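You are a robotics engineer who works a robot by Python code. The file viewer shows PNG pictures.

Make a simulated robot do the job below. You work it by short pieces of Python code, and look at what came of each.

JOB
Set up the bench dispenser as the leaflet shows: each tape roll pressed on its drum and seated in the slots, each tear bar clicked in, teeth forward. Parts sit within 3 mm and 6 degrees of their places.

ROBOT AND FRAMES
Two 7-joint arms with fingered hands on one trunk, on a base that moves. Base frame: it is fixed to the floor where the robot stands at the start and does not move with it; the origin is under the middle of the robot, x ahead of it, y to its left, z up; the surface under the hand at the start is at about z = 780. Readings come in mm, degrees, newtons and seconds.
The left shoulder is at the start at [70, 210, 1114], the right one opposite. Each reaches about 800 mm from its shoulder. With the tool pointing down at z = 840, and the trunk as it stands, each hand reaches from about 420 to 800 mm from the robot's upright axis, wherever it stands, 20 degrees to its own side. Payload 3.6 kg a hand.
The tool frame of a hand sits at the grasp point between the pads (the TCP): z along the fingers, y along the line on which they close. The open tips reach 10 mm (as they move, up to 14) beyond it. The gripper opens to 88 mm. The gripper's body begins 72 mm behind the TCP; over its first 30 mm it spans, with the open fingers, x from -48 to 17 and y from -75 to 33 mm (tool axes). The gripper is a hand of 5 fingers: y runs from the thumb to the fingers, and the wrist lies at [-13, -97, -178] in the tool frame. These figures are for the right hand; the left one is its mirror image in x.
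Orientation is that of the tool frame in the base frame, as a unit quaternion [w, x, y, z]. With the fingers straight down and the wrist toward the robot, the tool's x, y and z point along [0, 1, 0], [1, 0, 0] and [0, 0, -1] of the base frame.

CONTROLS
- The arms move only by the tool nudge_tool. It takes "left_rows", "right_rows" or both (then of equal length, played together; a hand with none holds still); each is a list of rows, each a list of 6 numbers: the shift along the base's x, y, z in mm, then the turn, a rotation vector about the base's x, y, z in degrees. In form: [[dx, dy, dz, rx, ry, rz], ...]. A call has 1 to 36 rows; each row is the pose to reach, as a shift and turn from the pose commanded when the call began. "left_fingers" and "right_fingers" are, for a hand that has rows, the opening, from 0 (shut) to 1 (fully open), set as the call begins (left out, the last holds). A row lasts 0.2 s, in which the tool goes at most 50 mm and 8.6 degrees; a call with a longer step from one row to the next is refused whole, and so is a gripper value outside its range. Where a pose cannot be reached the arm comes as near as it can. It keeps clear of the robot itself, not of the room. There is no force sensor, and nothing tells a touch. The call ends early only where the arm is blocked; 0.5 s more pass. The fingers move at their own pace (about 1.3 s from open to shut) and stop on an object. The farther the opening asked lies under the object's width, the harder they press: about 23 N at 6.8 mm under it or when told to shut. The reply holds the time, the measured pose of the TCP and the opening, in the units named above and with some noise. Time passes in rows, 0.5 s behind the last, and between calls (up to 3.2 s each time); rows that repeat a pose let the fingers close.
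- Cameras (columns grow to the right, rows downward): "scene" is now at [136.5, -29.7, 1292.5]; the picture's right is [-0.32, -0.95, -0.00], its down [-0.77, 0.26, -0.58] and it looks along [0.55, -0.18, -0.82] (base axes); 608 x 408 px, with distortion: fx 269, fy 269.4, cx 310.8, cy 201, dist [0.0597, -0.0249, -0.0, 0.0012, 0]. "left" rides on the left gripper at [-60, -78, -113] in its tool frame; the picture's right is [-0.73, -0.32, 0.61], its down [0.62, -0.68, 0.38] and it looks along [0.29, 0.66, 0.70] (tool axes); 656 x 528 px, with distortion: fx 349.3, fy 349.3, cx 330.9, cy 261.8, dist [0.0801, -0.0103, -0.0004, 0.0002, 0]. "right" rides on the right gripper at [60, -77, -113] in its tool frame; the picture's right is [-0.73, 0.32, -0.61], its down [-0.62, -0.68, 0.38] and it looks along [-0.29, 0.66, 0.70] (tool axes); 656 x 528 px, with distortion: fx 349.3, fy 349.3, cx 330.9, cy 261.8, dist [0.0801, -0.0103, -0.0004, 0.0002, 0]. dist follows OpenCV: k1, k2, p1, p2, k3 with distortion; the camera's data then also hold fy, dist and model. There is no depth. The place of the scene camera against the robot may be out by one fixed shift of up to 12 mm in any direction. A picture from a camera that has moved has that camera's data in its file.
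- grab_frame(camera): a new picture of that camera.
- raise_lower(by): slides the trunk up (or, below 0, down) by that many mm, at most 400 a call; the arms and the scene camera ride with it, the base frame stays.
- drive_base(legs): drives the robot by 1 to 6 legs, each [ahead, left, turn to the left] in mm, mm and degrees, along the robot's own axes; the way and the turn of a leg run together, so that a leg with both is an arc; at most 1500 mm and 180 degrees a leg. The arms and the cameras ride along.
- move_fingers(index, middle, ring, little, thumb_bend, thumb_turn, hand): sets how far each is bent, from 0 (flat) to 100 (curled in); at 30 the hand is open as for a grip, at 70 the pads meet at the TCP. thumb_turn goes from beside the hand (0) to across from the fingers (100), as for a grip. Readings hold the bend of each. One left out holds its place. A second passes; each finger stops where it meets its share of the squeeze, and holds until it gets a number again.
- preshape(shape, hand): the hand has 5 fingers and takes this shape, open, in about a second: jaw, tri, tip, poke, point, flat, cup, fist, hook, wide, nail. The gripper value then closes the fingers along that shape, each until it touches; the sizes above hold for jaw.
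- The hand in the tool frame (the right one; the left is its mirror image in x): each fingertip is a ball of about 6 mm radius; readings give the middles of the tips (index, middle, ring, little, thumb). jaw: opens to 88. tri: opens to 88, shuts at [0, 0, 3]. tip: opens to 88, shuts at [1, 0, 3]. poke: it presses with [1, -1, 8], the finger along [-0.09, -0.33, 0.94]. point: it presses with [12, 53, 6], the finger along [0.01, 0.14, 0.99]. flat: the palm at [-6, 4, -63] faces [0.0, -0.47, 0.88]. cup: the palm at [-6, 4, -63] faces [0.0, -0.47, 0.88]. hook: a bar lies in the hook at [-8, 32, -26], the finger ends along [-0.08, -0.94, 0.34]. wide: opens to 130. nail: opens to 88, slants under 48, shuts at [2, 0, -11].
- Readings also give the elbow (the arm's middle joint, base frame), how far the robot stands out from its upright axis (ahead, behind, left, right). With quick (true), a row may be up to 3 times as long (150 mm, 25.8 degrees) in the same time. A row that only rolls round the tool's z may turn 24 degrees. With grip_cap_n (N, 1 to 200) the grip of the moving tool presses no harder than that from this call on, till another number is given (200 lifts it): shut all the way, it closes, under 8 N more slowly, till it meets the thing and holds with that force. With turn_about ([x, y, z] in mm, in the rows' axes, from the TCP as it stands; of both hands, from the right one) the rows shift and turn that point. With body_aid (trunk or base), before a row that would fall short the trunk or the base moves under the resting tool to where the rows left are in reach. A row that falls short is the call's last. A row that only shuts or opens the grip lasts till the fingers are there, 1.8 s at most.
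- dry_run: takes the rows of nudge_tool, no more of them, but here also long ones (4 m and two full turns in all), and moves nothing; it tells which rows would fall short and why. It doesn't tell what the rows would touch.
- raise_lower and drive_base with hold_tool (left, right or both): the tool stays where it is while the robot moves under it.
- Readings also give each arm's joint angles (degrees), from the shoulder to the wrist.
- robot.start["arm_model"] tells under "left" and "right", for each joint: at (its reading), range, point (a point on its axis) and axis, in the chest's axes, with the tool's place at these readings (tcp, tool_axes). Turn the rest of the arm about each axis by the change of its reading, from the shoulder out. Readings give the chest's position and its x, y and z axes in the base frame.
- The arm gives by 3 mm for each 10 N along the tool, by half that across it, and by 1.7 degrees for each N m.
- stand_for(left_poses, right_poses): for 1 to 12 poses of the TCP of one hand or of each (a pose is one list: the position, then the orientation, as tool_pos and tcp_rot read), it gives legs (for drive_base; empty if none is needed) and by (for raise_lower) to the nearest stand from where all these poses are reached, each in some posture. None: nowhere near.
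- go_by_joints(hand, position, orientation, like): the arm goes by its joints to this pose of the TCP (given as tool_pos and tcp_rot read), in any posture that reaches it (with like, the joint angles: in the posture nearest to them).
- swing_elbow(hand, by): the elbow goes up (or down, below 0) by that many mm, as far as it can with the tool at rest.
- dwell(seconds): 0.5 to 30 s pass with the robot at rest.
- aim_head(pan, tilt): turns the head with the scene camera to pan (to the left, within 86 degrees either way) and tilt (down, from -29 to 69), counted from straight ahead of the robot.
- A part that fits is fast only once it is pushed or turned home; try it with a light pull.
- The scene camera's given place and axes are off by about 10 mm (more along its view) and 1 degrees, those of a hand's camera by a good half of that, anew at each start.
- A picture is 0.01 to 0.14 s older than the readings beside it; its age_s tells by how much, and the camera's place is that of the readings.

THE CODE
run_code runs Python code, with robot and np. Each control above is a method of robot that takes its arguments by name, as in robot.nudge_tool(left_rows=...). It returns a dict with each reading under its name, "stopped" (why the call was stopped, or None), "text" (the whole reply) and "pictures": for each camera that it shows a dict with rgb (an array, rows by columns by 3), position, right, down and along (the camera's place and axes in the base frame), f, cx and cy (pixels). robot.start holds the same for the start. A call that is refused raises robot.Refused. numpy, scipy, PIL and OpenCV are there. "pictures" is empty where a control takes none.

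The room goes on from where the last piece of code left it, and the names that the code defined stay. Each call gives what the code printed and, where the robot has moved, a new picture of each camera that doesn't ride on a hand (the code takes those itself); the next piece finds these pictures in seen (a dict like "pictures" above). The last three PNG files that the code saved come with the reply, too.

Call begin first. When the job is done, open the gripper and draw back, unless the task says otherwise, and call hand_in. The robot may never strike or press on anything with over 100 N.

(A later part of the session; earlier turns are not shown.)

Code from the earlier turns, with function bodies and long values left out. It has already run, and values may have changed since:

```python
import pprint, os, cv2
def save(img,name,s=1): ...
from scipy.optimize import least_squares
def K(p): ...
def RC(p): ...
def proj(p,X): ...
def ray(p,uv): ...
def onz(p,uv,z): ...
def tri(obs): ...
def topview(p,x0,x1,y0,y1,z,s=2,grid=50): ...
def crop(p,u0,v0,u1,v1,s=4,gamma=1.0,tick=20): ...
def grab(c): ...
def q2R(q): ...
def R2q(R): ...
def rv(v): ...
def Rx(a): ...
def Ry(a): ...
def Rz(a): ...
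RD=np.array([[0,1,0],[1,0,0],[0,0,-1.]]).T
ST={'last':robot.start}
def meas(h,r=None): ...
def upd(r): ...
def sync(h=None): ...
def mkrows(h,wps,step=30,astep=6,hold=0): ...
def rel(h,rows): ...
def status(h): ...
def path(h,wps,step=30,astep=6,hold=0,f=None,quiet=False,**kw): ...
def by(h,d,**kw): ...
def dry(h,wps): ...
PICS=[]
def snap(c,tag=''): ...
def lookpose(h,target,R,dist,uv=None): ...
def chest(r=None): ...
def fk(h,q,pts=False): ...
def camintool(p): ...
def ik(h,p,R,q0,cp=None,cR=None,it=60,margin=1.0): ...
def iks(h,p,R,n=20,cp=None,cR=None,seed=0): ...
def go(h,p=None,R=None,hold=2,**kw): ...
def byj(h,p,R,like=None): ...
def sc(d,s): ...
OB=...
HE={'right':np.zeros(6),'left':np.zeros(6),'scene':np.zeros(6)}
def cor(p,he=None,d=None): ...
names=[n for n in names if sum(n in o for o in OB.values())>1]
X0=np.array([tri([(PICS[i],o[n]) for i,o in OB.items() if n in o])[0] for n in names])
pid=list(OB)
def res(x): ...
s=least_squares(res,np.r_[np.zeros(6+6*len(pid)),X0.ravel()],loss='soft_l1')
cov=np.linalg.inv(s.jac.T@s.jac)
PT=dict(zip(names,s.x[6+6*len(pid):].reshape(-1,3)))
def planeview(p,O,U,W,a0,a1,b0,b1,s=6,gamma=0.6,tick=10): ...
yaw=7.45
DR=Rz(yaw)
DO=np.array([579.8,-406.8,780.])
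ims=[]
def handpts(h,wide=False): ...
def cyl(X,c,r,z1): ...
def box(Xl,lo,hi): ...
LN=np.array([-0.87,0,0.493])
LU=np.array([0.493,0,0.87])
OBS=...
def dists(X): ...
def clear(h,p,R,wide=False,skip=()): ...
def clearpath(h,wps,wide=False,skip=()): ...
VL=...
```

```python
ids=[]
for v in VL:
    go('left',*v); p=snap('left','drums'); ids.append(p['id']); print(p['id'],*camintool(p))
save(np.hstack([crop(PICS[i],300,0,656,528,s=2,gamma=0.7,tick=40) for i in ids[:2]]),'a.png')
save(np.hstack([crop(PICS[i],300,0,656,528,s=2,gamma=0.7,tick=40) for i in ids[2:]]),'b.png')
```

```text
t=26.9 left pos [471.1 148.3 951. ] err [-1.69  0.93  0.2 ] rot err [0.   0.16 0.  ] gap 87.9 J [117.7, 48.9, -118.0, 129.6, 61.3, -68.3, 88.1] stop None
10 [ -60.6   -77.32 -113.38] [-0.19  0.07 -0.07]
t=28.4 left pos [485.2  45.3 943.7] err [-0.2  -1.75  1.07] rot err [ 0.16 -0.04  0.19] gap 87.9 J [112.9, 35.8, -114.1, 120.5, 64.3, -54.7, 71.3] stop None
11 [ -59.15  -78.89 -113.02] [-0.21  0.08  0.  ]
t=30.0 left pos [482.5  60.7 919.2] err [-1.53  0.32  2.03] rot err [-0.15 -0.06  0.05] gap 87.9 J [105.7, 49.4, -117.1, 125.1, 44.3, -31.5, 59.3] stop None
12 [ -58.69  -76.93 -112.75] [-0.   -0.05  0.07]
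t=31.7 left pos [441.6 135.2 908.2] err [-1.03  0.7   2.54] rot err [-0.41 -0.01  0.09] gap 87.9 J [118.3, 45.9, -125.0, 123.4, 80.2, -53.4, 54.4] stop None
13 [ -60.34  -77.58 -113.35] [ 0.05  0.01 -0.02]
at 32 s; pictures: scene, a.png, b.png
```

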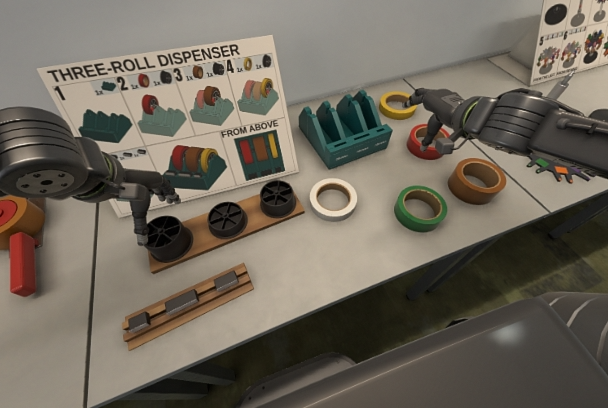

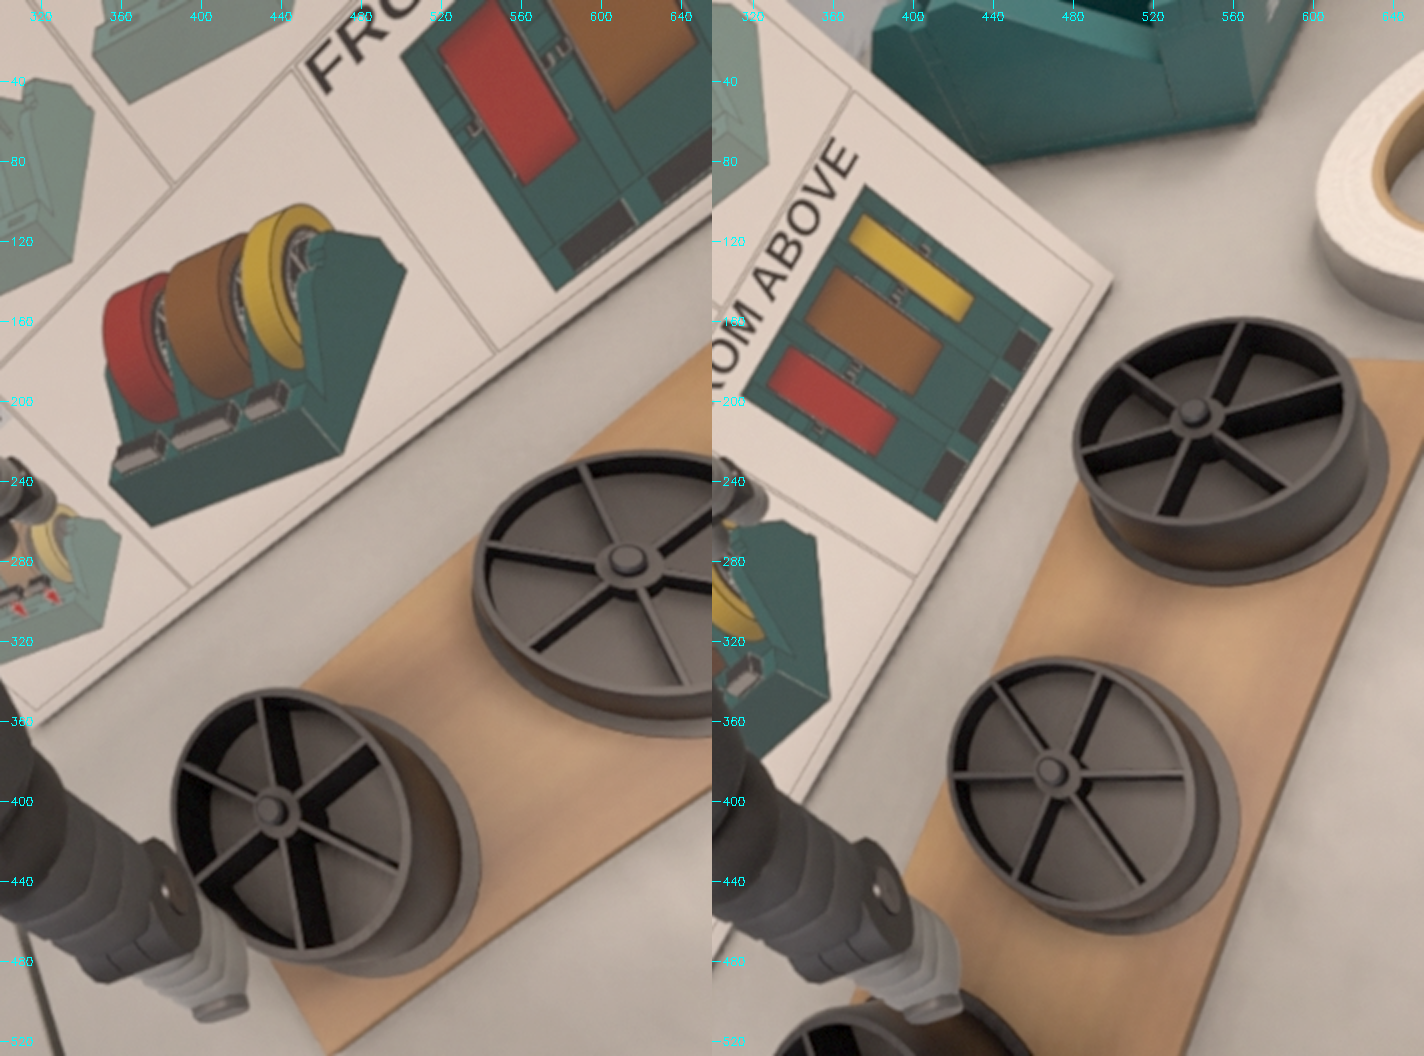

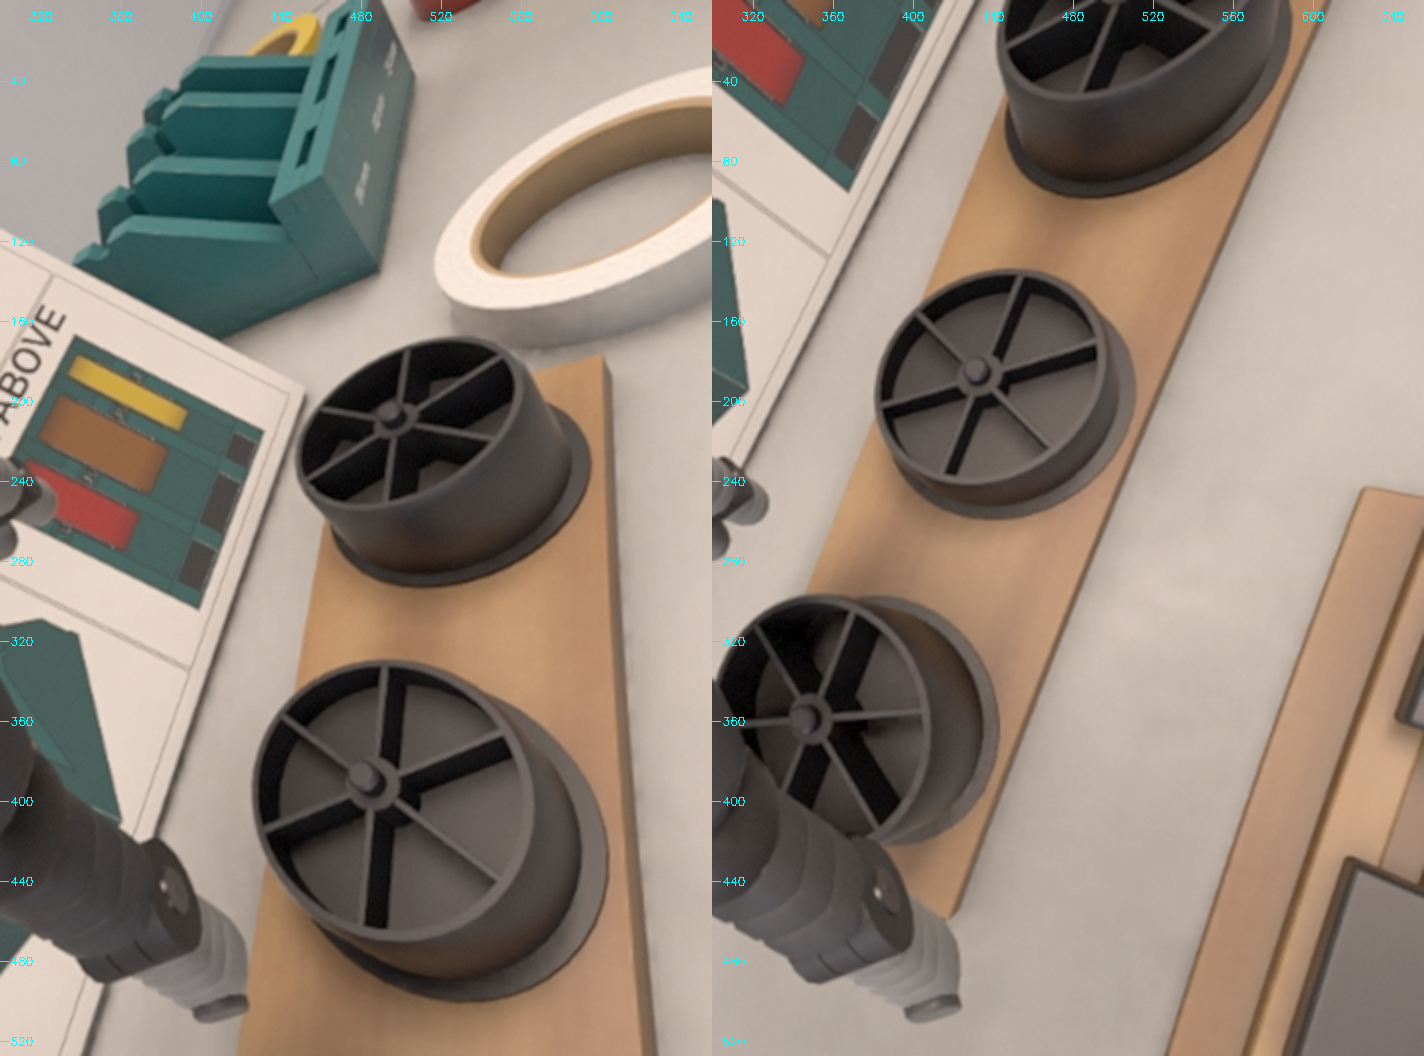

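```python
from scipy.ndimage import map_coordinates, gaussian_filter
def fimg(p):
    if 'fl' not in p: p['fl']=gaussian_filter(p['rgb'].astype(np.float32),(0.6,0.6,0))
    return p['fl']
def edges(p,uv,nrm,rng=3.0,thr=2.0,sign=None):
    im=fimg(p); ts=np.arange(-rng-1,rng+1.01,0.25); tg=np.c_[-nrm[:,1],nrm[:,0]]
    prof=0
    for k in(-1.2,0,1.2):
        Q=uv[:,None,:]+ts[None,:,None]*nrm[:,None,:]+k*tg[:,None,:]
        prof=prof+np.stack([map_coordinates(im[...,c],[Q[...,1],Q[...,0]],order=1,mode='nearest') for c in range(3)],-1)/3
    d=(prof[:,4:]-prof[:,:-4]); t=ts[2:-2]; g=np.linalg.norm(d,axis=2)/np.sqrt(3)
    if sign is not None: g=g*((d.sum(2)*sign[:,None])>=0)
    pk=np.zeros_like(g,bool); pk[:,1:-1]=(g[:,1:-1]>=g[:,:-2])&(g[:,1:-1]>g[:,2:])
    sc_=g*pk*np.exp(-0.5*(t/(rng*0.7))**2); j=np.clip(sc_.argmax(1),1,len(t)-2); i=np.arange(len(uv))
    a,b,c=g[i,j-1],g[i,j],g[i,j+1]; den=a-2*b+c; off=np.where(den<-1e-6,0.5*(a-c)/np.minimum(den,-1e-6),0)
    return t[j]+0.25*np.clip(off,-1,1),(b>thr)&(sc_.max(1)>0),b
def circ(c,ax,r,n=72,a0=0,a1=360):
    ax=np.array(ax,float); ax=ax/np.linalg.norm(ax); e1=np.cross(ax,[0.3,0.2,0.1] if abs(ax[0])<0.7 else [0.1,0.2,0.9]) if abs(ax[2])<0.8 else np.array([1.,0,0])-ax*ax[0]
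    e1/=np.linalg.norm(e1); e2=np.cross(ax,e1); a=np.radians(np.linspace(a0,a1,n,endpoint=False))
    N=np.outer(np.cos(a),e1)+np.outer(np.sin(a),e2); return np.array(c)+r*N, np.cross(ax,N), N
def seg(a,b,n):
    a=np.array(a,float);b=np.array(b,float); t=(np.arange(n)+0.5)/n
    return a+np.outer(t,b-a), np.tile((b-a)/np.linalg.norm(b-a),(n,1))
JAWMASK=np.array([(340,250),(368,228),(470,185),(520,188),(656,232),(656,528),(555,528),(528,420),(425,462),(350,508),(290,526),(255,522),(255,470),(300,424),(352,400),(372,355),(400,320),(384,302),(360,288),(342,270)],np.int32)
def handmask(p):
    m=np.zeros(p['rgb'].shape[:2],np.uint8)
    if p['cam']=='scene': return m
    poly=p.get('poly',[JAWMASK])
    for q in poly:
        q=np.array(q,np.int32).copy()
        if p['cam']=='left' and 'poly' not in p: q[:,0]=662-q[:,0]
        cv2.fillPoly(m,[q],1)
    return m
def efit(model,x0,pics,sig=None,rngs=(6,4,2.5,1.5,1.5),he=(),pose=True,extra=None,thr=2.0,verbose=True,psig=(0.6,0.1),px=0.35):
    """model(x,p)->(X,T,vis[,sign]); he: cameras whose mount is refined"""
    x0=np.array(x0,float); n=len(x0); nh=len(he); z=np.r_[x0,*[HE[h] for h in he],np.zeros(6*len(pics) if pose else 0)]
    masks=[handmask(p) for p in pics]
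    def cam(z,j):
        p=pics[j]; h=z[n+6*he.index(p['cam']):][:6] if p['cam'] in he else None
        return cor(p,h,z[n+6*nh+6*j:][:6] if pose else None)
    for rg in rngs:
        data=[]
        for j,p in enumerate(pics):
            q=cam(z,j); mo=model(z[:n],q); X,Tn,vis=mo[:3]; uv=proj(q,X); t=proj(q,X+0.2*Tn)-uv; t/=np.linalg.norm(t,axis=1)[:,None]+1e-9; nr=np.c_[t[:,1],-t[:,0]]
            H,W=masks[j].shape; ok=vis&(uv[:,0]>4)&(uv[:,0]<W-5)&(uv[:,1]>4)&(uv[:,1]<H-5)
            ii=np.where(ok)[0]; ii=ii[masks[j][uv[ii,1].astype(int),uv[ii,0].astype(int)]==0]
            if len(ii)==0: data.append((ii,np.zeros((0,2)),np.zeros((0,2)))); continue
            o,good,g=edges(p,uv[ii],nr[ii],rg,thr); ii=ii[good]
            data.append((ii,uv[ii]+nr[ii]*o[good,None],nr[ii]))
        def res(z):
            r=[]
            for j,(ii,m,nr) in enumerate(data):
                q=cam(z,j); X=model(z[:n],q)[0]; e=((proj(q,X[ii])-m)*nr).sum(1)/px if len(ii) else np.zeros(0)
                k=max(1,rg/2); r.append(np.sign(e)*k*np.sqrt(np.log1p((e/k)**2))*0.6)
            if sig is not None: r.append((z[:n]-x0)/sig)
            for k,h in enumerate(he): r+=[z[n+6*k:][:3]/5,z[n+6*k+3:][:3]/0.6]
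            if pose:
                D=z[n+6*nh:].reshape(-1,6); r+=[D[:,:3].ravel()/psig[0],D[:,3:].ravel()/psig[1]]
            if extra: r.append(extra(z[:n]))
            return np.concatenate(r)
        s=least_squares(res,z,method='lm',max_nfev=12*(len(z)+1),x_scale=1.0); z=s.x
    sd=np.sqrt(np.diag(np.linalg.pinv(s.jac.T@s.jac)))
    cams=[cam(z,j) for j in range(len(pics))]; st=[]
    for q,(ii,m,nr) in zip(cams,data):
        e=((proj(q,model(z[:n],q)[0][ii])-m)*nr).sum(1) if len(ii) else np.zeros(1); st.append((len(ii),round(float(np.median(abs(e))),2)))
    if verbose: print('x',z[:n],'\nsd',sd[:n],'\n',st)
    out={'x':z[:n],'sd':sd[:n],'cams':cams,'data':data,'model':model,'he':{h:z[n+6*k:][:6] for k,h in enumerate(he)},'D':z[n+6*nh:].reshape(-1,6)}
    if verbose:
        for k,h in enumerate(he): print(h,out['he'][h],sd[n+6*k:][:6])
    return out
def overlay(q,X,box_=None,s=3,gamma=0.7,col=(0,255,0),more=(),pad=15):
    uv=proj(q,X) if len(X) else np.zeros((0,2))
    if box_ is None:
        H,W=q['rgb'].shape[:2]; k=uv[(uv[:,0]>0)&(uv[:,0]<W)&(uv[:,1]>0)&(uv[:,1]<H)]
        box_=(k[:,0].min()-pad,k[:,1].min()-pad,k[:,0].max()+pad,k[:,1].max()+pad)
    u0,v0=max(0,int(box_[0])),max(0,int(box_[1])); im=crop(q,*box_,s=s,gamma=gamma)
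    for pts,c in [(uv,col)]+[(proj(q,Y),c) for Y,c in more]:
        for u,v in pts:
            if abs(u)<3000: cv2.circle(im,(int(round((u-u0+.5)*s-.5)),int(round((v-v0+.5)*s-.5))),1,c,-1)
    return im
def tile(ims,W=1500):
    rows=[];cur=[];w=0
    for im in ims:
        if cur and w+im.shape[1]>W: rows.append(cur);cur=[];w=0
        cur.append(im);w+=im.shape[1]
    rows.append(cur); out=[]
    Wm=max(sum(i.shape[1] for i in r) for r in rows)
    for r in rows:
        h=max(i.shape[0] for i in r); x=np.hstack([np.pad(i,((0,h-i.shape[0]),(0,0),(0,0))) for i in r]); out.append(np.pad(x,((0,0),(0,Wm-x.shape[1]),(0,0))))
    return np.vstack(out)
def showfit(f,s=2,**kw):
    return [overlay(q,f['model'](f['x'],q)[0][d[0]],s=s,**kw) for q,d in zip(f['cams'],f['data']) if len(d[0])]
# left camera mount from leaflet features, pins and dispenser corners
sift=cv2.SIFT_create(contrastThreshold=0.02)
O_L=np.array([568,0,781.])
def leaf(p):
    return planeview(cor(p),O_L,[0,-1,0],LU,-280,160,0,310,s=2.5,gamma=1,tick=0)
save(tile([leaf(PICS[i]) for i in(1,3,10,11)],2300),'a.png',0.65)
print(tri([(PICS[10],(614,279)),(PICS[11],(469,385)),(PICS[12],(481.5,387)),(PICS[13],(431.5,184.5))]))
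print(tri([(PICS[10],(436,405)),(PICS[13],(345,359))]),tri([(PICS[11],(540.5,204.5)),(PICS[12],(495,205.5))]))
```

```text
(array([469.64,  41.84, 823.13]), [6.988054173836618, 1.2563106139630853, 6.1103724544809115, 0.6546663776623045])
(array([454.78, 159.22, 846.9 ]), [3.5433822347852892, 3.6506119080155623]) (array([488.4 , -79.77, 827.89]), [0.7110331006253324, 0.6215547115247483])
at 32 s; pictures: a.png
```

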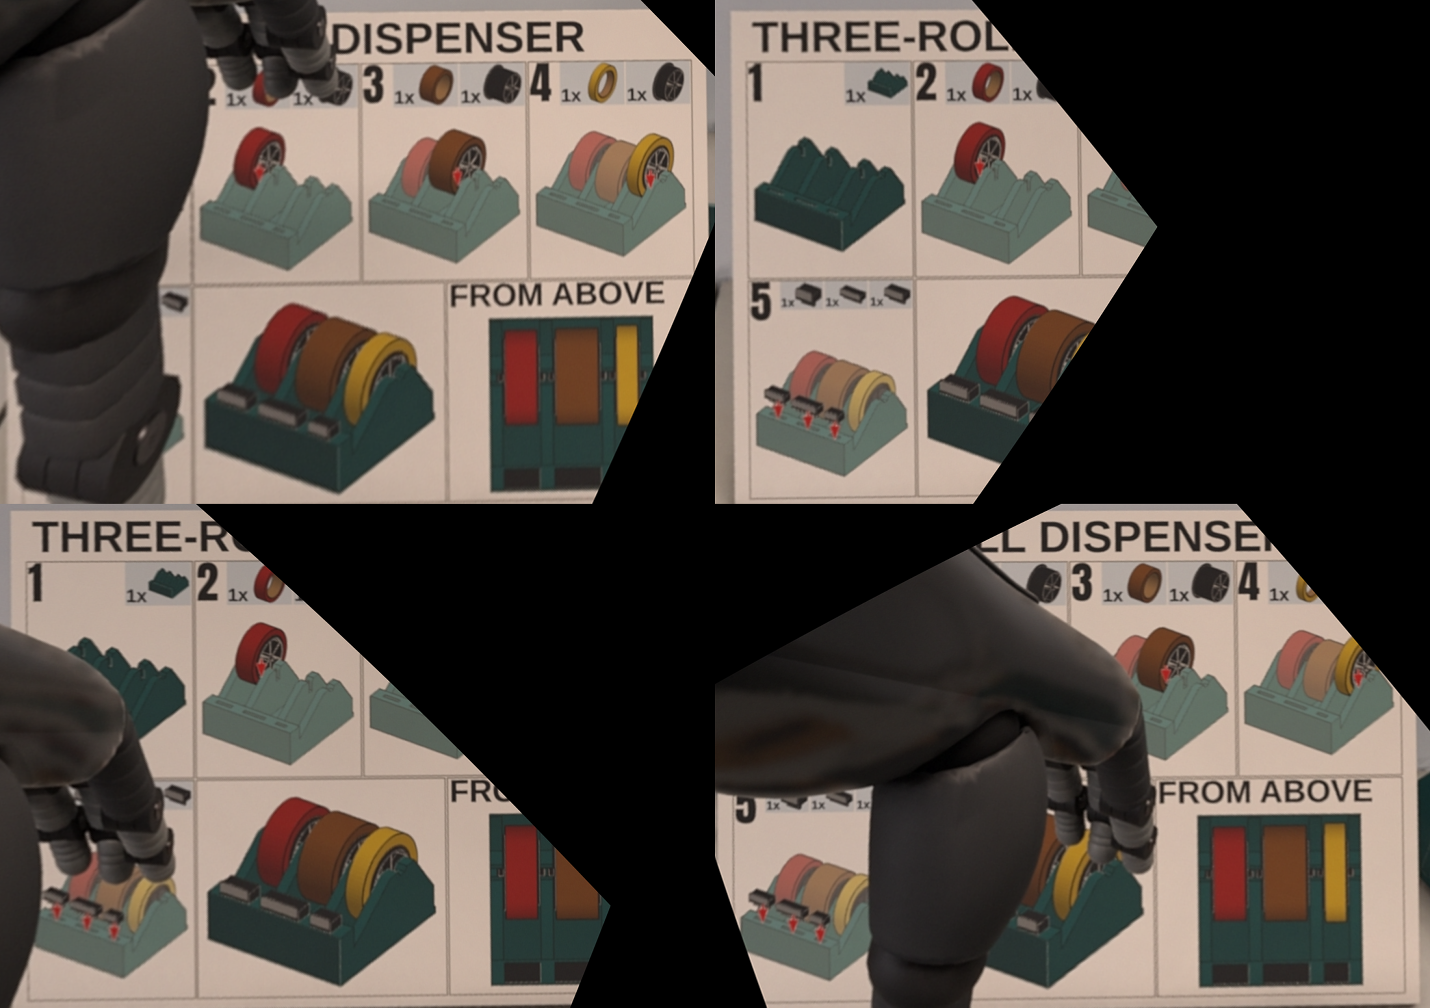

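```python
go('left',[470,230,980],RD)
go('right',[520,-450,930],RD); p=snap('right','rolls')
r=upd(robot.preshape(shape='wide',hand='right'))
def fing(h='right'):
    r=ST['last']; print(r[h+'_shape'],'gap',r[h+'_finger_gap'],'bend',r[h+'_bend'],'tips',r[h+'_fingertips'])
fing(); pw=snap('right','wide')
ims=[p['rgb'],pw['rgb']]
for f in(0.9,0.8,0.7):
    go('right',f=f,hold=2,quiet=True); fing()
    if f==0.8: ims.append(grab('right')['rgb']); ims.append(grab('scene')['rgb'])
save(tile(ims,1400),'a.png')
```

```text
t=33.1 left pos [471.8 229.4 979.8] err [ 1.8 -0.6 -0.2] rot err [-0.49 -0.    0.16] gap 87.9 J [126.7, 65.2, -121.8, 129.8, 68.0, -65.7, 69.7] stop None
t=34.9 right pos [ 519.3 -449.6  931.3] err [-0.7  0.4  1.3] rot err [0.16 0.   0.16] gap 87.7 J [111.7, 83.2, -115.1, 99.4, 80.0, -50.5, 20.1] stop None
wide gap 128.1 bend [14.0, 17.0, 14.0, 1.0, 0.0, 100.0] tips [[4.8, 70.0, -11.2], [-9.0, 68.6, -10.9], [-22.5, 69.2, -11.4], [-38.0, 64.0, -29.6], [-1.5, -70.2, -11.5]]
wide gap 118.1 bend [20.0, 20.0, 18.0, 7.0, 0.0, 100.0] tips [[5.5, 64.4, -6.9], [-8.7, 65.3, -6.1], [-22.7, 64.5, -9.3], [-36.9, 61.6, -26.9], [-0.4, -64.9, -7.0]]
wide gap 105.3 bend [26.0, 25.0, 23.0, 18.0, 0.0, 100.0] tips [[4.8, 56.8, -3.0], [-9.5, 57.9, -0.6], [-23.8, 58.2, -4.4], [-36.1, 56.0, -22.6], [0.0, -58.1, -3.0]]
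wide gap 89.9 bend [29.0, 29.0, 29.0, 29.0, 26.0, 97.0] tips [[4.4, 51.7, 0.7], [-9.6, 51.9, 3.1], [-23.4, 51.8, -0.1], [-35.6, 48.4, -17.5], [0.1, -51.6, 1.6]]
at 40 s; pictures: scene, a.png
```

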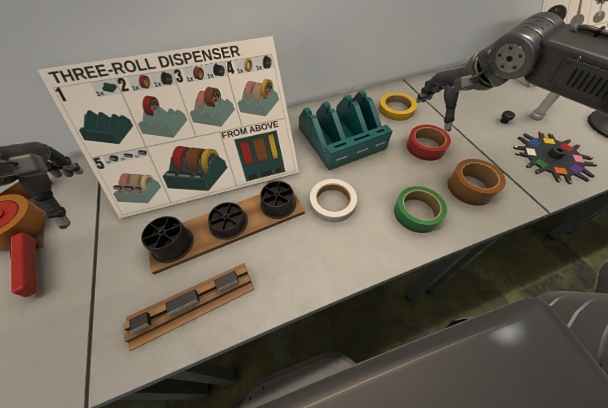

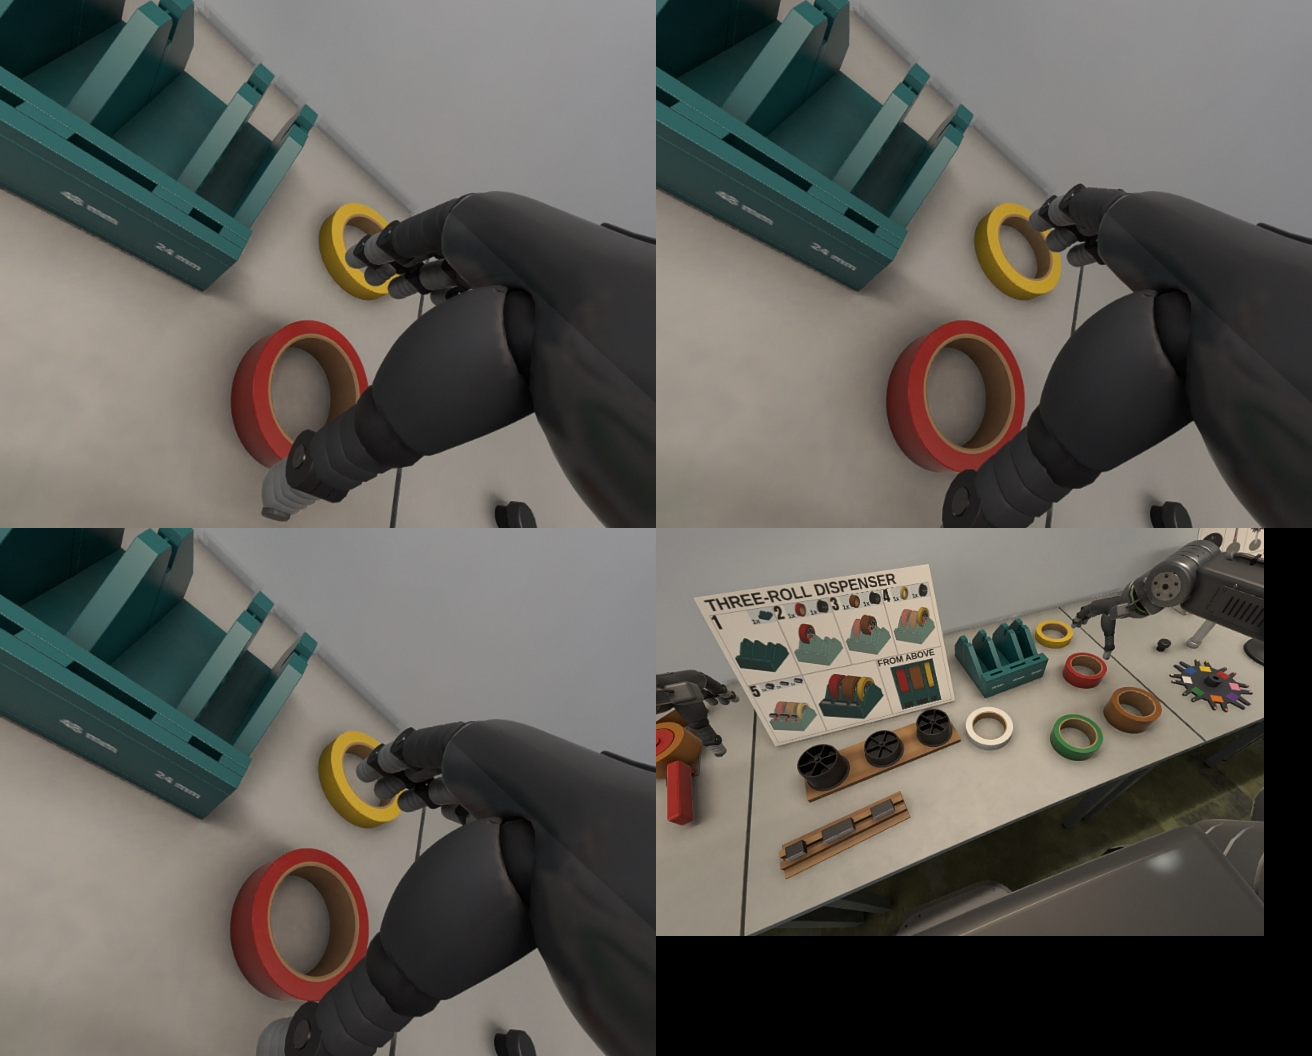

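```python
upd(robot.preshape(shape='jaw',hand='right')); fing()
VR=[(lookpose('right',[550,-495,810],Rz(-30)@RD,220,(200,330)),Rz(-30)@RD),
    (lookpose('right',[400,-510,815],Rz(-20)@Ry(10)@RD,220,(150,400)),Rz(-20)@Ry(10)@RD),
    (lookpose('right',[400,-510,815],Rz(20)@Ry(10)@RD,220,(170,380)),Rz(20)@Ry(10)@RD),
    (lookpose('right',[600,-500,810],Rz(20)@Ry(-10)@RD,240,(200,330)),Rz(20)@Ry(-10)@RD)]
for v in VR: print(v[0],clear('right',*v))
print(clearpath('right',VR)); dry('right',VR)
```

```text
jaw gap 83.3 bend [30.0, 30.0, 30.0, 30.0, 34.0, 97.0] tips [[5.1, 48.9, 1.7], [-9.4, 50.2, 2.9], [-22.9, 50.9, 0.2], [-36.5, 48.4, -16.8], [-0.7, -51.4, 0.9]]
[ 530.21 -520.56  899.42] [('brown', (69.8, 4)), ('red', (72.3, 4))]
[ 440.   -557.24  908.46] [('brown', (77.5, 4)), ('red', (83.2, 0))]
[ 448.23 -522.79  907.59] [('red', (71.6, 1)), ('brown', (74.5, 0))]
[ 581.56 -538.1   914.11] [('red', (77.6, 4)), ('brown', (108.2, 4))]
('disp', (63.1, 0), 0)
every row is in reach
right fingertips at the last pose, as now bent (base frame): [[626.0, -517.0, 921.0], [632.0, -529.0, 920.0], [637.0, -542.0, 923.0], [636.0, -557.0, 938.0], [535.0, -555.0, 904.0]]
at 41 s; pictures: scene
```

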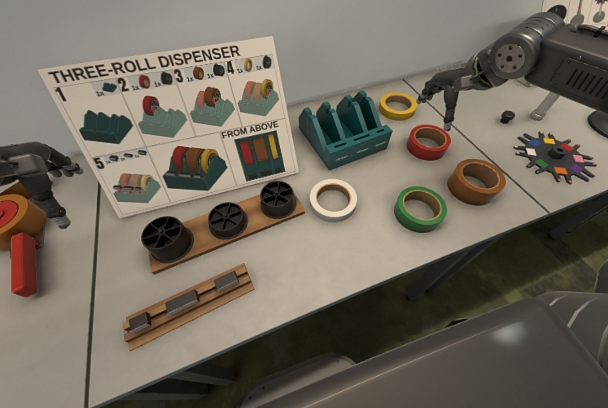

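```python
ids=[]
for v in VR:
    go('right',*v); p=snap('right','rolls'); ids.append(p['id'])
print(ids)
def rollmodel(c,ax,ro,w,q,ri=38.1,rc=41.0,parts='oicb'):
    # c: centre of the face toward ax
    ax=np.array(ax,float); ax/=np.linalg.norm(ax); Xs=[];Ts=[];Vs=[]; cp=q['position']; facing=(cp-c)@ax>0
    for k in parts:
        if k=='o': X,T_,N=circ(c,ax,ro,90); v=np.ones(90,bool) if facing else ((cp-X)*N).sum(1)>0
        if k=='i': X,T_,N=circ(c,ax,ri,72); v=np.full(72,facing)
        if k=='c': X,T_,N=circ(c,ax,rc,72); v=np.full(72,facing)
        if k=='b': X,T_,N=circ(c-ax*w,ax,ro,90); d=(cp-X); v=((d*N).sum(1)>0.05*np.linalg.norm(d,axis=1))
        Xs.append(X);Ts.append(T_);Vs.append(v)
    return np.vstack(Xs),np.vstack(Ts),np.concatenate(Vs)
ims=[]
for i in [14]+ids+[4]:
    q=cor(PICS[i]); X=np.vstack([rollmodel(np.array(c),[0,0,1],51,w,q,parts='oi')[0] for c,w in(([548,-497,818],36),([395,-517,830],48),([720,-500,806],24))])
    ims.append(overlay(q,X,(0,100,500,528),s=1,gamma=1))
save(tile(ims,1500),'a.png')
```

```text
t=42.3 right pos [ 529.9 -520.2  900.4] err [-0.31  0.36  0.98] rot err [0.35 0.07 0.26] gap 83.1 J [106.3, 79.9, -115.6, 91.3, 64.2, -54.1, 51.9] stop None
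t=43.8 right pos [ 439.8 -558.4  908.4] err [-0.2  -1.16 -0.06] rot err [ 0.2  -0.15  0.2 ] gap 83.1 J [109.4, 93.5, -110.0, 93.3, 79.0, -63.8, 22.1] stop None
t=45.6 right pos [ 448.1 -525.1  907.6] err [-0.13 -2.31  0.01] rot err [-0.11  0.36  0.03] gap 83.1 J [106.3, 89.8, -108.4, 87.7, 101.0, -63.2, -24.9] stop None
t=47.8 right pos [ 580.2 -538.9  913. ] err [-1.36 -0.8  -1.11] rot err [ 0.15 -0.11  0.04] gap 83.1 J [92.4, 72.0, -103.4, 58.0, 132.5, -45.4, -52.1] stop None
[16, 17, 18, 19]
at 48 s; pictures: scene, a.png
```

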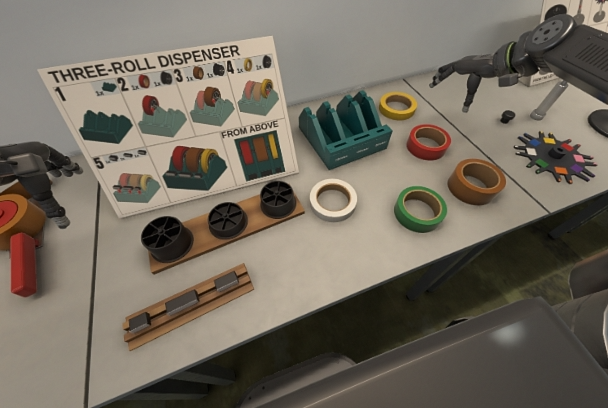

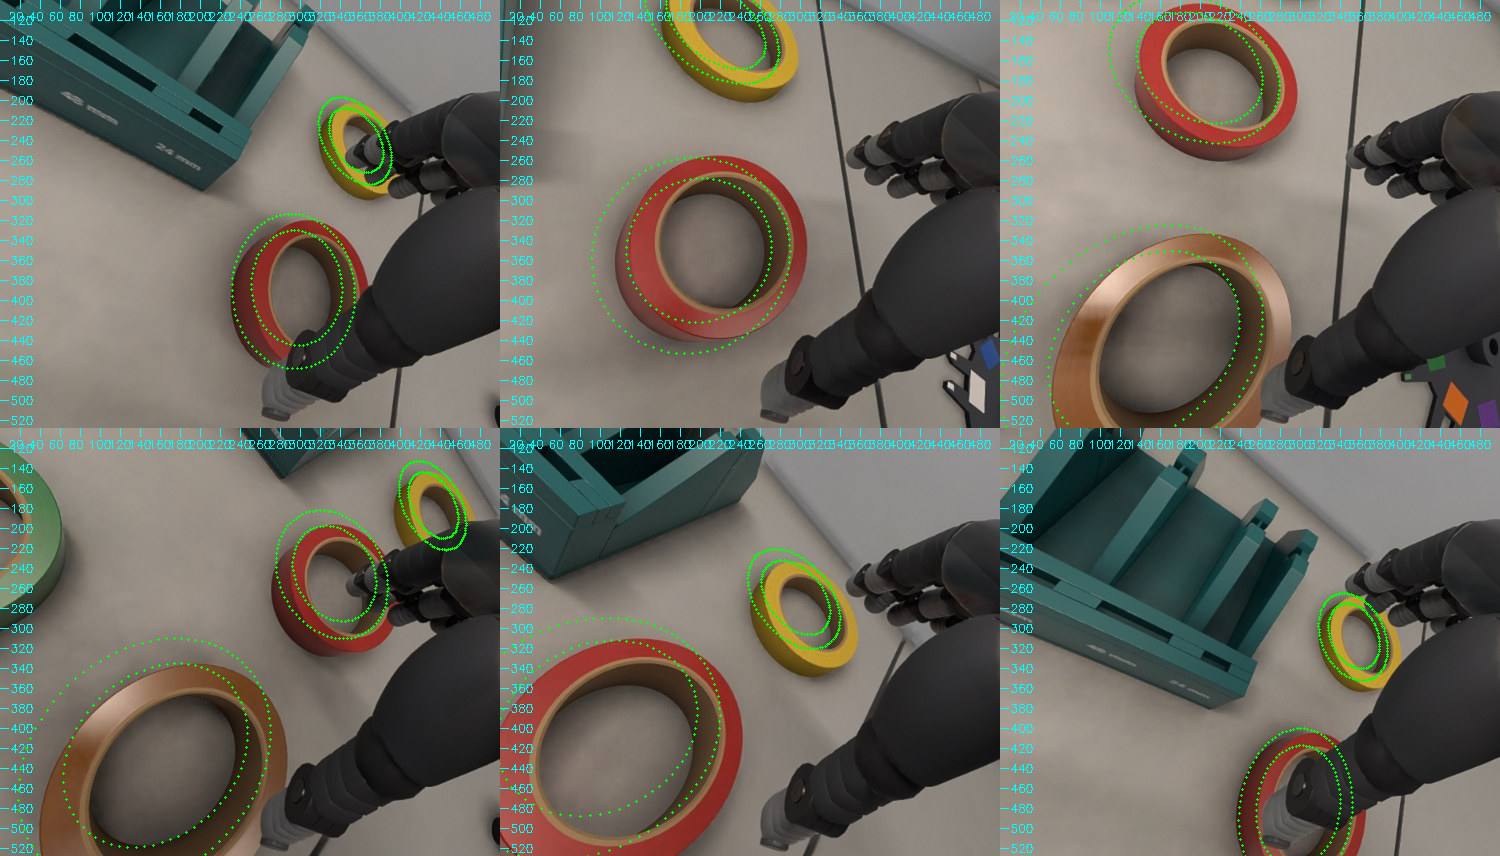

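```python
from scipy.spatial import ConvexHull
def hidden(X,c,hulls,eps=0.4):
    hid=np.zeros(len(X),bool); D=c-X
    for E in hulls:
        a=X@E[:,:3].T+E[:,3]+eps; b=D@E[:,:3].T
        with np.errstate(divide='ignore',invalid='ignore'): t=-a/b
        t0=np.where(b<0,t,-np.inf).max(1); t1=np.where(b>0,t,np.inf).min(1)
        hid|=(np.maximum(t0,0)<np.minimum(t1,1))
    return hid
def prism(prof,v0,v1): return np.array([(u,v,w) for u,w in prof for v in(v0,v1)],float)
# geometry: H wall top, Hb block top, ub block depth, us slot centre, ht half top, L length, Hr rear height, Hf front height of the wall, wall faces, bar slots
G0=dict(H=94.7,Hb=66,ub=26.3,us=123,ht=23.6,L=184,Hr=41,Hf=36,zt=2,t=13.2,b3=30.4,b2=54.4,b1=42.3,su0=9.5,su1=17,sl3=19,sl2=43,sl1=31,hv=9)
def dgeom(G):
    t=G['t']; v=np.cumsum([0,t,G['b3'],t,G['b2'],t,G['b1'],t]); return v
def dedges(G):
    v=dgeom(G); E=[]; H,us,ht,L=G['H'],G['us'],G['ht'],G['L']; W=v[-1]; ub,Hb=G['ub'],G['Hb']
    for k in range(4):
        a,b=v[2*k],v[2*k+1]
        for y in(a,b):
            E+=[((ub,y,G['Hf']),(us-ht,y,H),14),((us-ht,y,H),(us-G['hv'],y,H),3),((us+G['hv'],y,H),(us+ht,y,H),3),((us+ht,y,H),(L,y,G['Hr']),8),((L,y,G['Hr']),(L,y,12),4)]
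        for u in(us-ht,us+ht,us-G['hv'],us+G['hv']): E.append(((u,a+1.5,H),(u,b-1.5,H),3))
    E+=[((0,0,Hb),(0,W,Hb),24),((ub,0,Hb),(ub,W,Hb),24),((0,0,Hb),(ub,0,Hb),5),((0,W,Hb),(ub,W,Hb),5),((0,0,Hb),(0,0,G['zt']),8),((0,W,Hb),(0,W,G['zt']),8),((0,0,G['zt']),(0,W,G['zt']),16),((0,0,G['zt']),(L,0,G['zt']),12),((0,W,G['zt']),(L,W,G['zt']),12)]
    for k,n in enumerate(('sl3','sl2','sl1')):
        c=(v[2*k+1]+v[2*k+2])/2; h=G[n]/2; u0,u1=G['su0'],G['su1']
        E+=[((u0,c-h+2,Hb),(u0,c+h-2,Hb),6),((u1,c-h+2,Hb),(u1,c+h-2,Hb),6),((u0+1.5,c-h,Hb),(u1-1.5,c-h,Hb),2),((u0+1.5,c+h,Hb),(u1-1.5,c+h,Hb),2)]
    A=np.array([e[0] for e in E],float);B=np.array([e[1] for e in E],float);n=np.array([e[2] for e in E])
    idx=np.repeat(np.arange(len(E)),n); t=np.concatenate([(np.arange(k)+.5)/k for k in n]); D=(B-A)[idx]
    return A[idx]+D*t[:,None], D/np.linalg.norm(D,axis=1)[:,None]
def dhulls(G):
    v=dgeom(G); H,us,ht,L=G['H'],G['us'],G['ht'],G['L']; hs=[prism([(0,0),(G['ub'],0),(G['ub'],G['Hb']),(0,G['Hb'])],0,v[-1])]
    for k in range(4):
        hs.append(prism([(G['ub'],0),(G['ub'],G['Hf']),(us-ht,H),(us+ht,H),(L,G['Hr']),(L,0)],v[2*k],v[2*k+1]))
    return [np.unique(ConvexHull(h).equations.round(6),axis=0) for h in hs]
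DH=dhulls(G0); _vc={}
def dispmodel(pose,G,q,cache=None):
    R=Rz(pose[3]); O=np.array(pose[:3]); X,T_=cache or dedges(G)
    key=(q['id'],tuple(np.round((q['position']-O)/3)))
    if key not in _vc: _vc[key]=~hidden(X,R.T@(q['position']-O),DH,1.0)
    return X@R.T+O,T_@R.T,_vc[key]
def cat(*ms): return tuple(np.concatenate([m[i] for m in ms]) for i in range(3))
fr={}
for n,c,w,ps in(('red',(545,-509,818),36,[14,16,17,19]),('brown',(390,-528,830),48,[17,18]),('yellow',(716,-513,806),24,[4,16,19,9])):
    f=efit(lambda x,q:rollmodel(x[:3],[0,0,1],x[3],w,q,parts='o'),[*c,50],[PICS[i] for i in ps],rngs=(12,8,5,3),pose=False,sig=np.array([10,10,3,3]))
    f=efit(lambda x,q:rollmodel(x[:3],[0,0,1],x[3],x[4],q,x[5],x[6]),[*f['x'],w,38,40.5],[PICS[i] for i in ps],rngs=(3,2,1.5),sig=np.array([10,10,3,3,2,2,2])); fr[n]=f
save(tile(sum([showfit(f,s=2) for f in fr.values()],[])),'a.png')
```

```text
x [ 554.19 -512.62  812.86   52.07] 
sd [0.08 0.07 0.18 0.06] 
 [(54, 1.01), (90, 0.25), (90, 0.29), (62, 0.67)]
x [ 553.65 -512.66  814.27   52.09   35.22   37.95   41.15] 
sd [0.62 0.48 1.15 0.28 0.3  0.21 0.22] 
 [(173, 0.2), (244, 0.22), (265, 0.25), (204, 0.24)]
x [ 395.33 -525.78  832.45   44.1 ] 
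sd [0.16 0.35 1.47 0.34] 
 [(49, 0.93), (39, 1.05)]
x [ 394.57 -525.66  833.19   43.96   48.     37.59   40.  ] 
sd [0.5  0.76 2.44 0.55 2.   0.48 0.51] 
 [(66, 0.49), (67, 0.62)]
x [ 720.12 -514.27  803.41   45.64] 
sd [0.38 0.18 0.3  0.12] 
 [(45, 0.68), (64, 0.71), (71, 1.33), (71, 0.46)]
x [ 723.43 -515.73  801.04   46.38   23.16   37.16   44.3 ] 
sd [1.28 0.65 1.09 0.25 0.2  0.23 0.29] 
 [(94, 0.44), (133, 0.61), (130, 0.5), (152, 0.54)]
at 48 s; pictures: a.png
```

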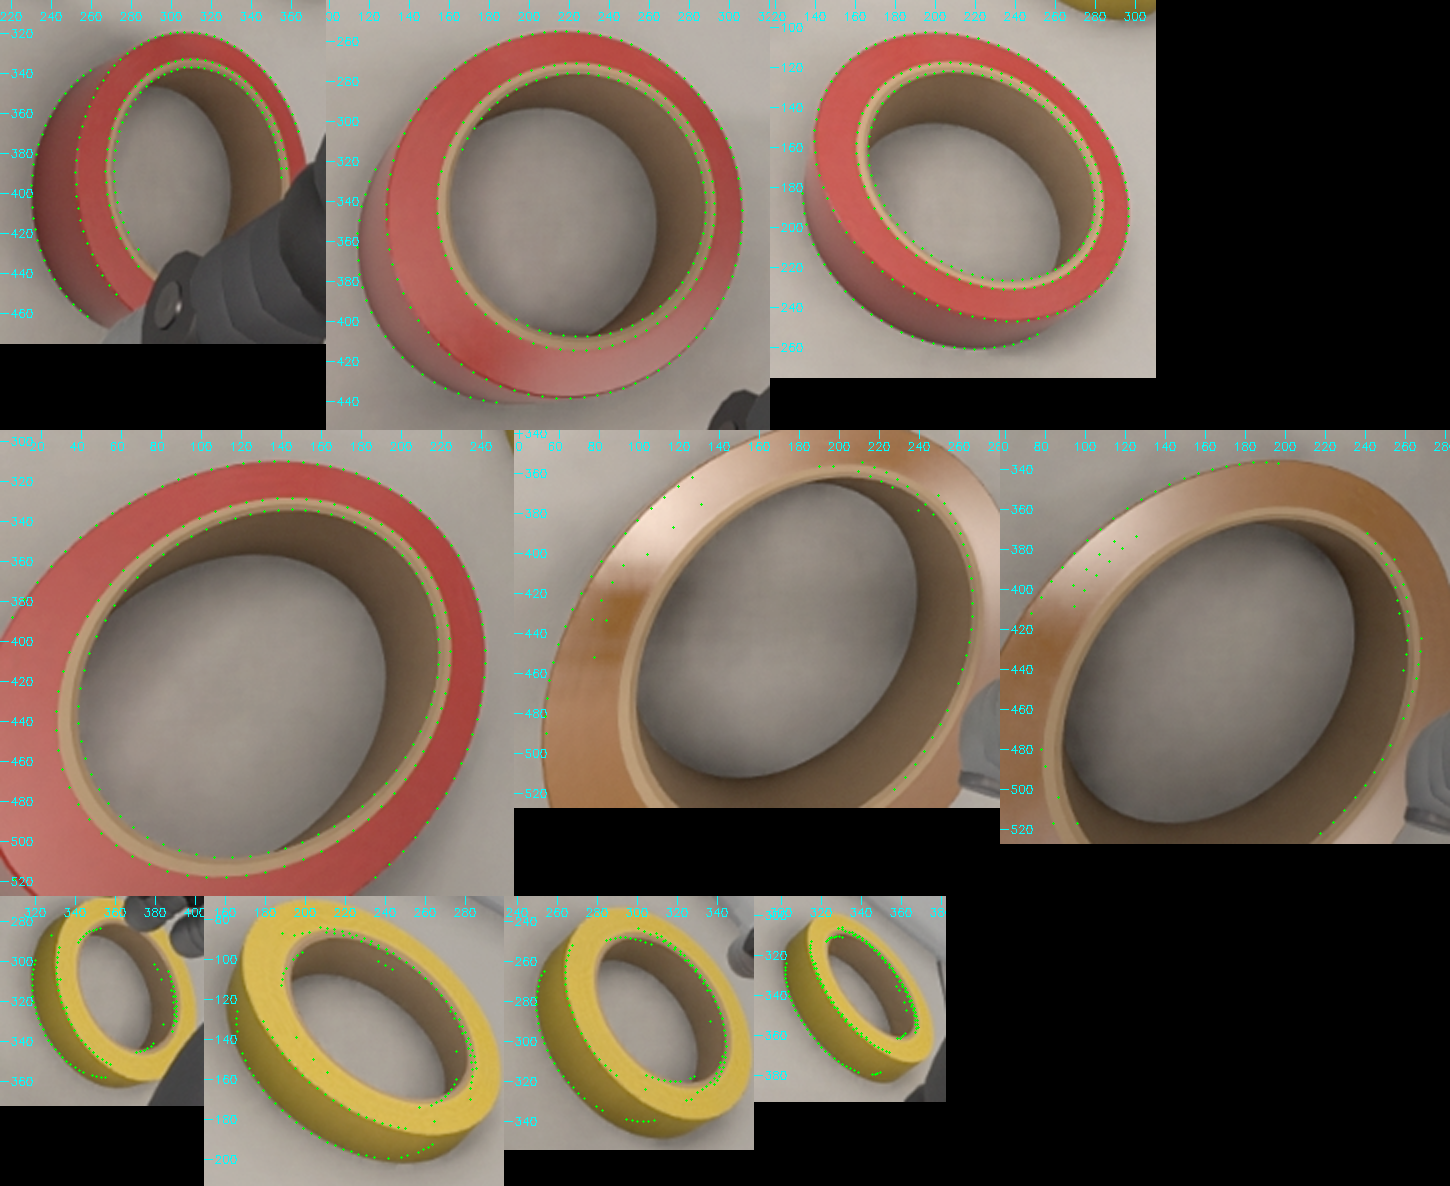

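```python
def gradimg(p):
    if 'gm' not in p:
        f=gaussian_filter(p['rgb'].astype(np.float32),(1.5,1.5,0)); gy,gx=np.gradient(f,axis=(0,1)); p['gm']=np.minimum(np.sqrt((gx**2+gy**2).sum(2)),8)*(1-handmask(p))
    return p['gm']
def score(pics,X):
    s=0
    for q in pics:
        uv=proj(q,X); s+=map_coordinates(gradimg(PICS[q['id']]),[uv[:,1],uv[:,0]],order=1,cval=0).mean()
    return s
def coarse(pics,c,r,span=15,st=1.5):
    qs=[cor(p) for p in pics]; B=circ([0,0,0],[0,0,1],r,60)[0]
    return max(((score(qs,B+np.array(c)+[dx,dy,0]),tuple(np.array(c)+[dx,dy,0])) for dx in np.arange(-span,span,st) for dy in np.arange(-span,span,st)))
for n,c,w,ps in(('brown',(395,-526,826.5),48,[17,18]),('yellow',(722,-518,802.5),24,[4,16,19,9])):
    P_=[PICS[i] for i in ps]; c=coarse(P_,c,41)[1]; qs=[cor(p) for p in P_]
    ro=max((score(qs,circ(c,[0,0,1],r,60)[0]),r) for r in np.arange(47,60,0.5))[1]; print(c,ro)
    f=efit(lambda x,q:rollmodel(x[:3],[0,0,1],x[3],x[4],q,x[5],x[6]),[*c,ro,w,38,41.1],P_,rngs=(3,2,1.5),sig=np.array([10,10,2,3,.5,.3,.3])); fr[n]=f
save(tile(sum([showfit(fr[n],s=2) for n in('brown','yellow')],[])),'a.png')
GK=list(G0)
def mkG(x): return dict(zip(GK,x))
dp=[PICS[i] for i in(2,4,5,6,7,8,9,14,16,19)]
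DO=np.array([579.8,-406.8,780.])
ims=[overlay(cor(p),(lambda m:m[0][m[2]])(dispmodel([*DO,7.45],G0,cor(p))),s=2) for p in dp[1:6]]
save(tile(ims,1600),'b.png')
```

```text
(np.float64(393.5), np.float64(-536.5), np.float64(826.5)) 53.5
x [ 393.74 -534.93  826.48   53.02   48.     37.94   41.07] 
sd [0.5  0.55 1.   0.25 0.5  0.18 0.19] 
 [(158, 0.21), (156, 0.21)]
(np.float64(731.0), np.float64(-519.5), np.float64(802.5)) 54.5
x [ 730.58 -520.36  801.96   55.03   23.26   38.02   40.85] 
sd [0.92 0.56 0.77 0.18 0.13 0.13 0.14] 
 [(157, 0.16), (251, 0.19), (245, 0.16), (245, 0.21)]
at 48 s; pictures: a.png
```

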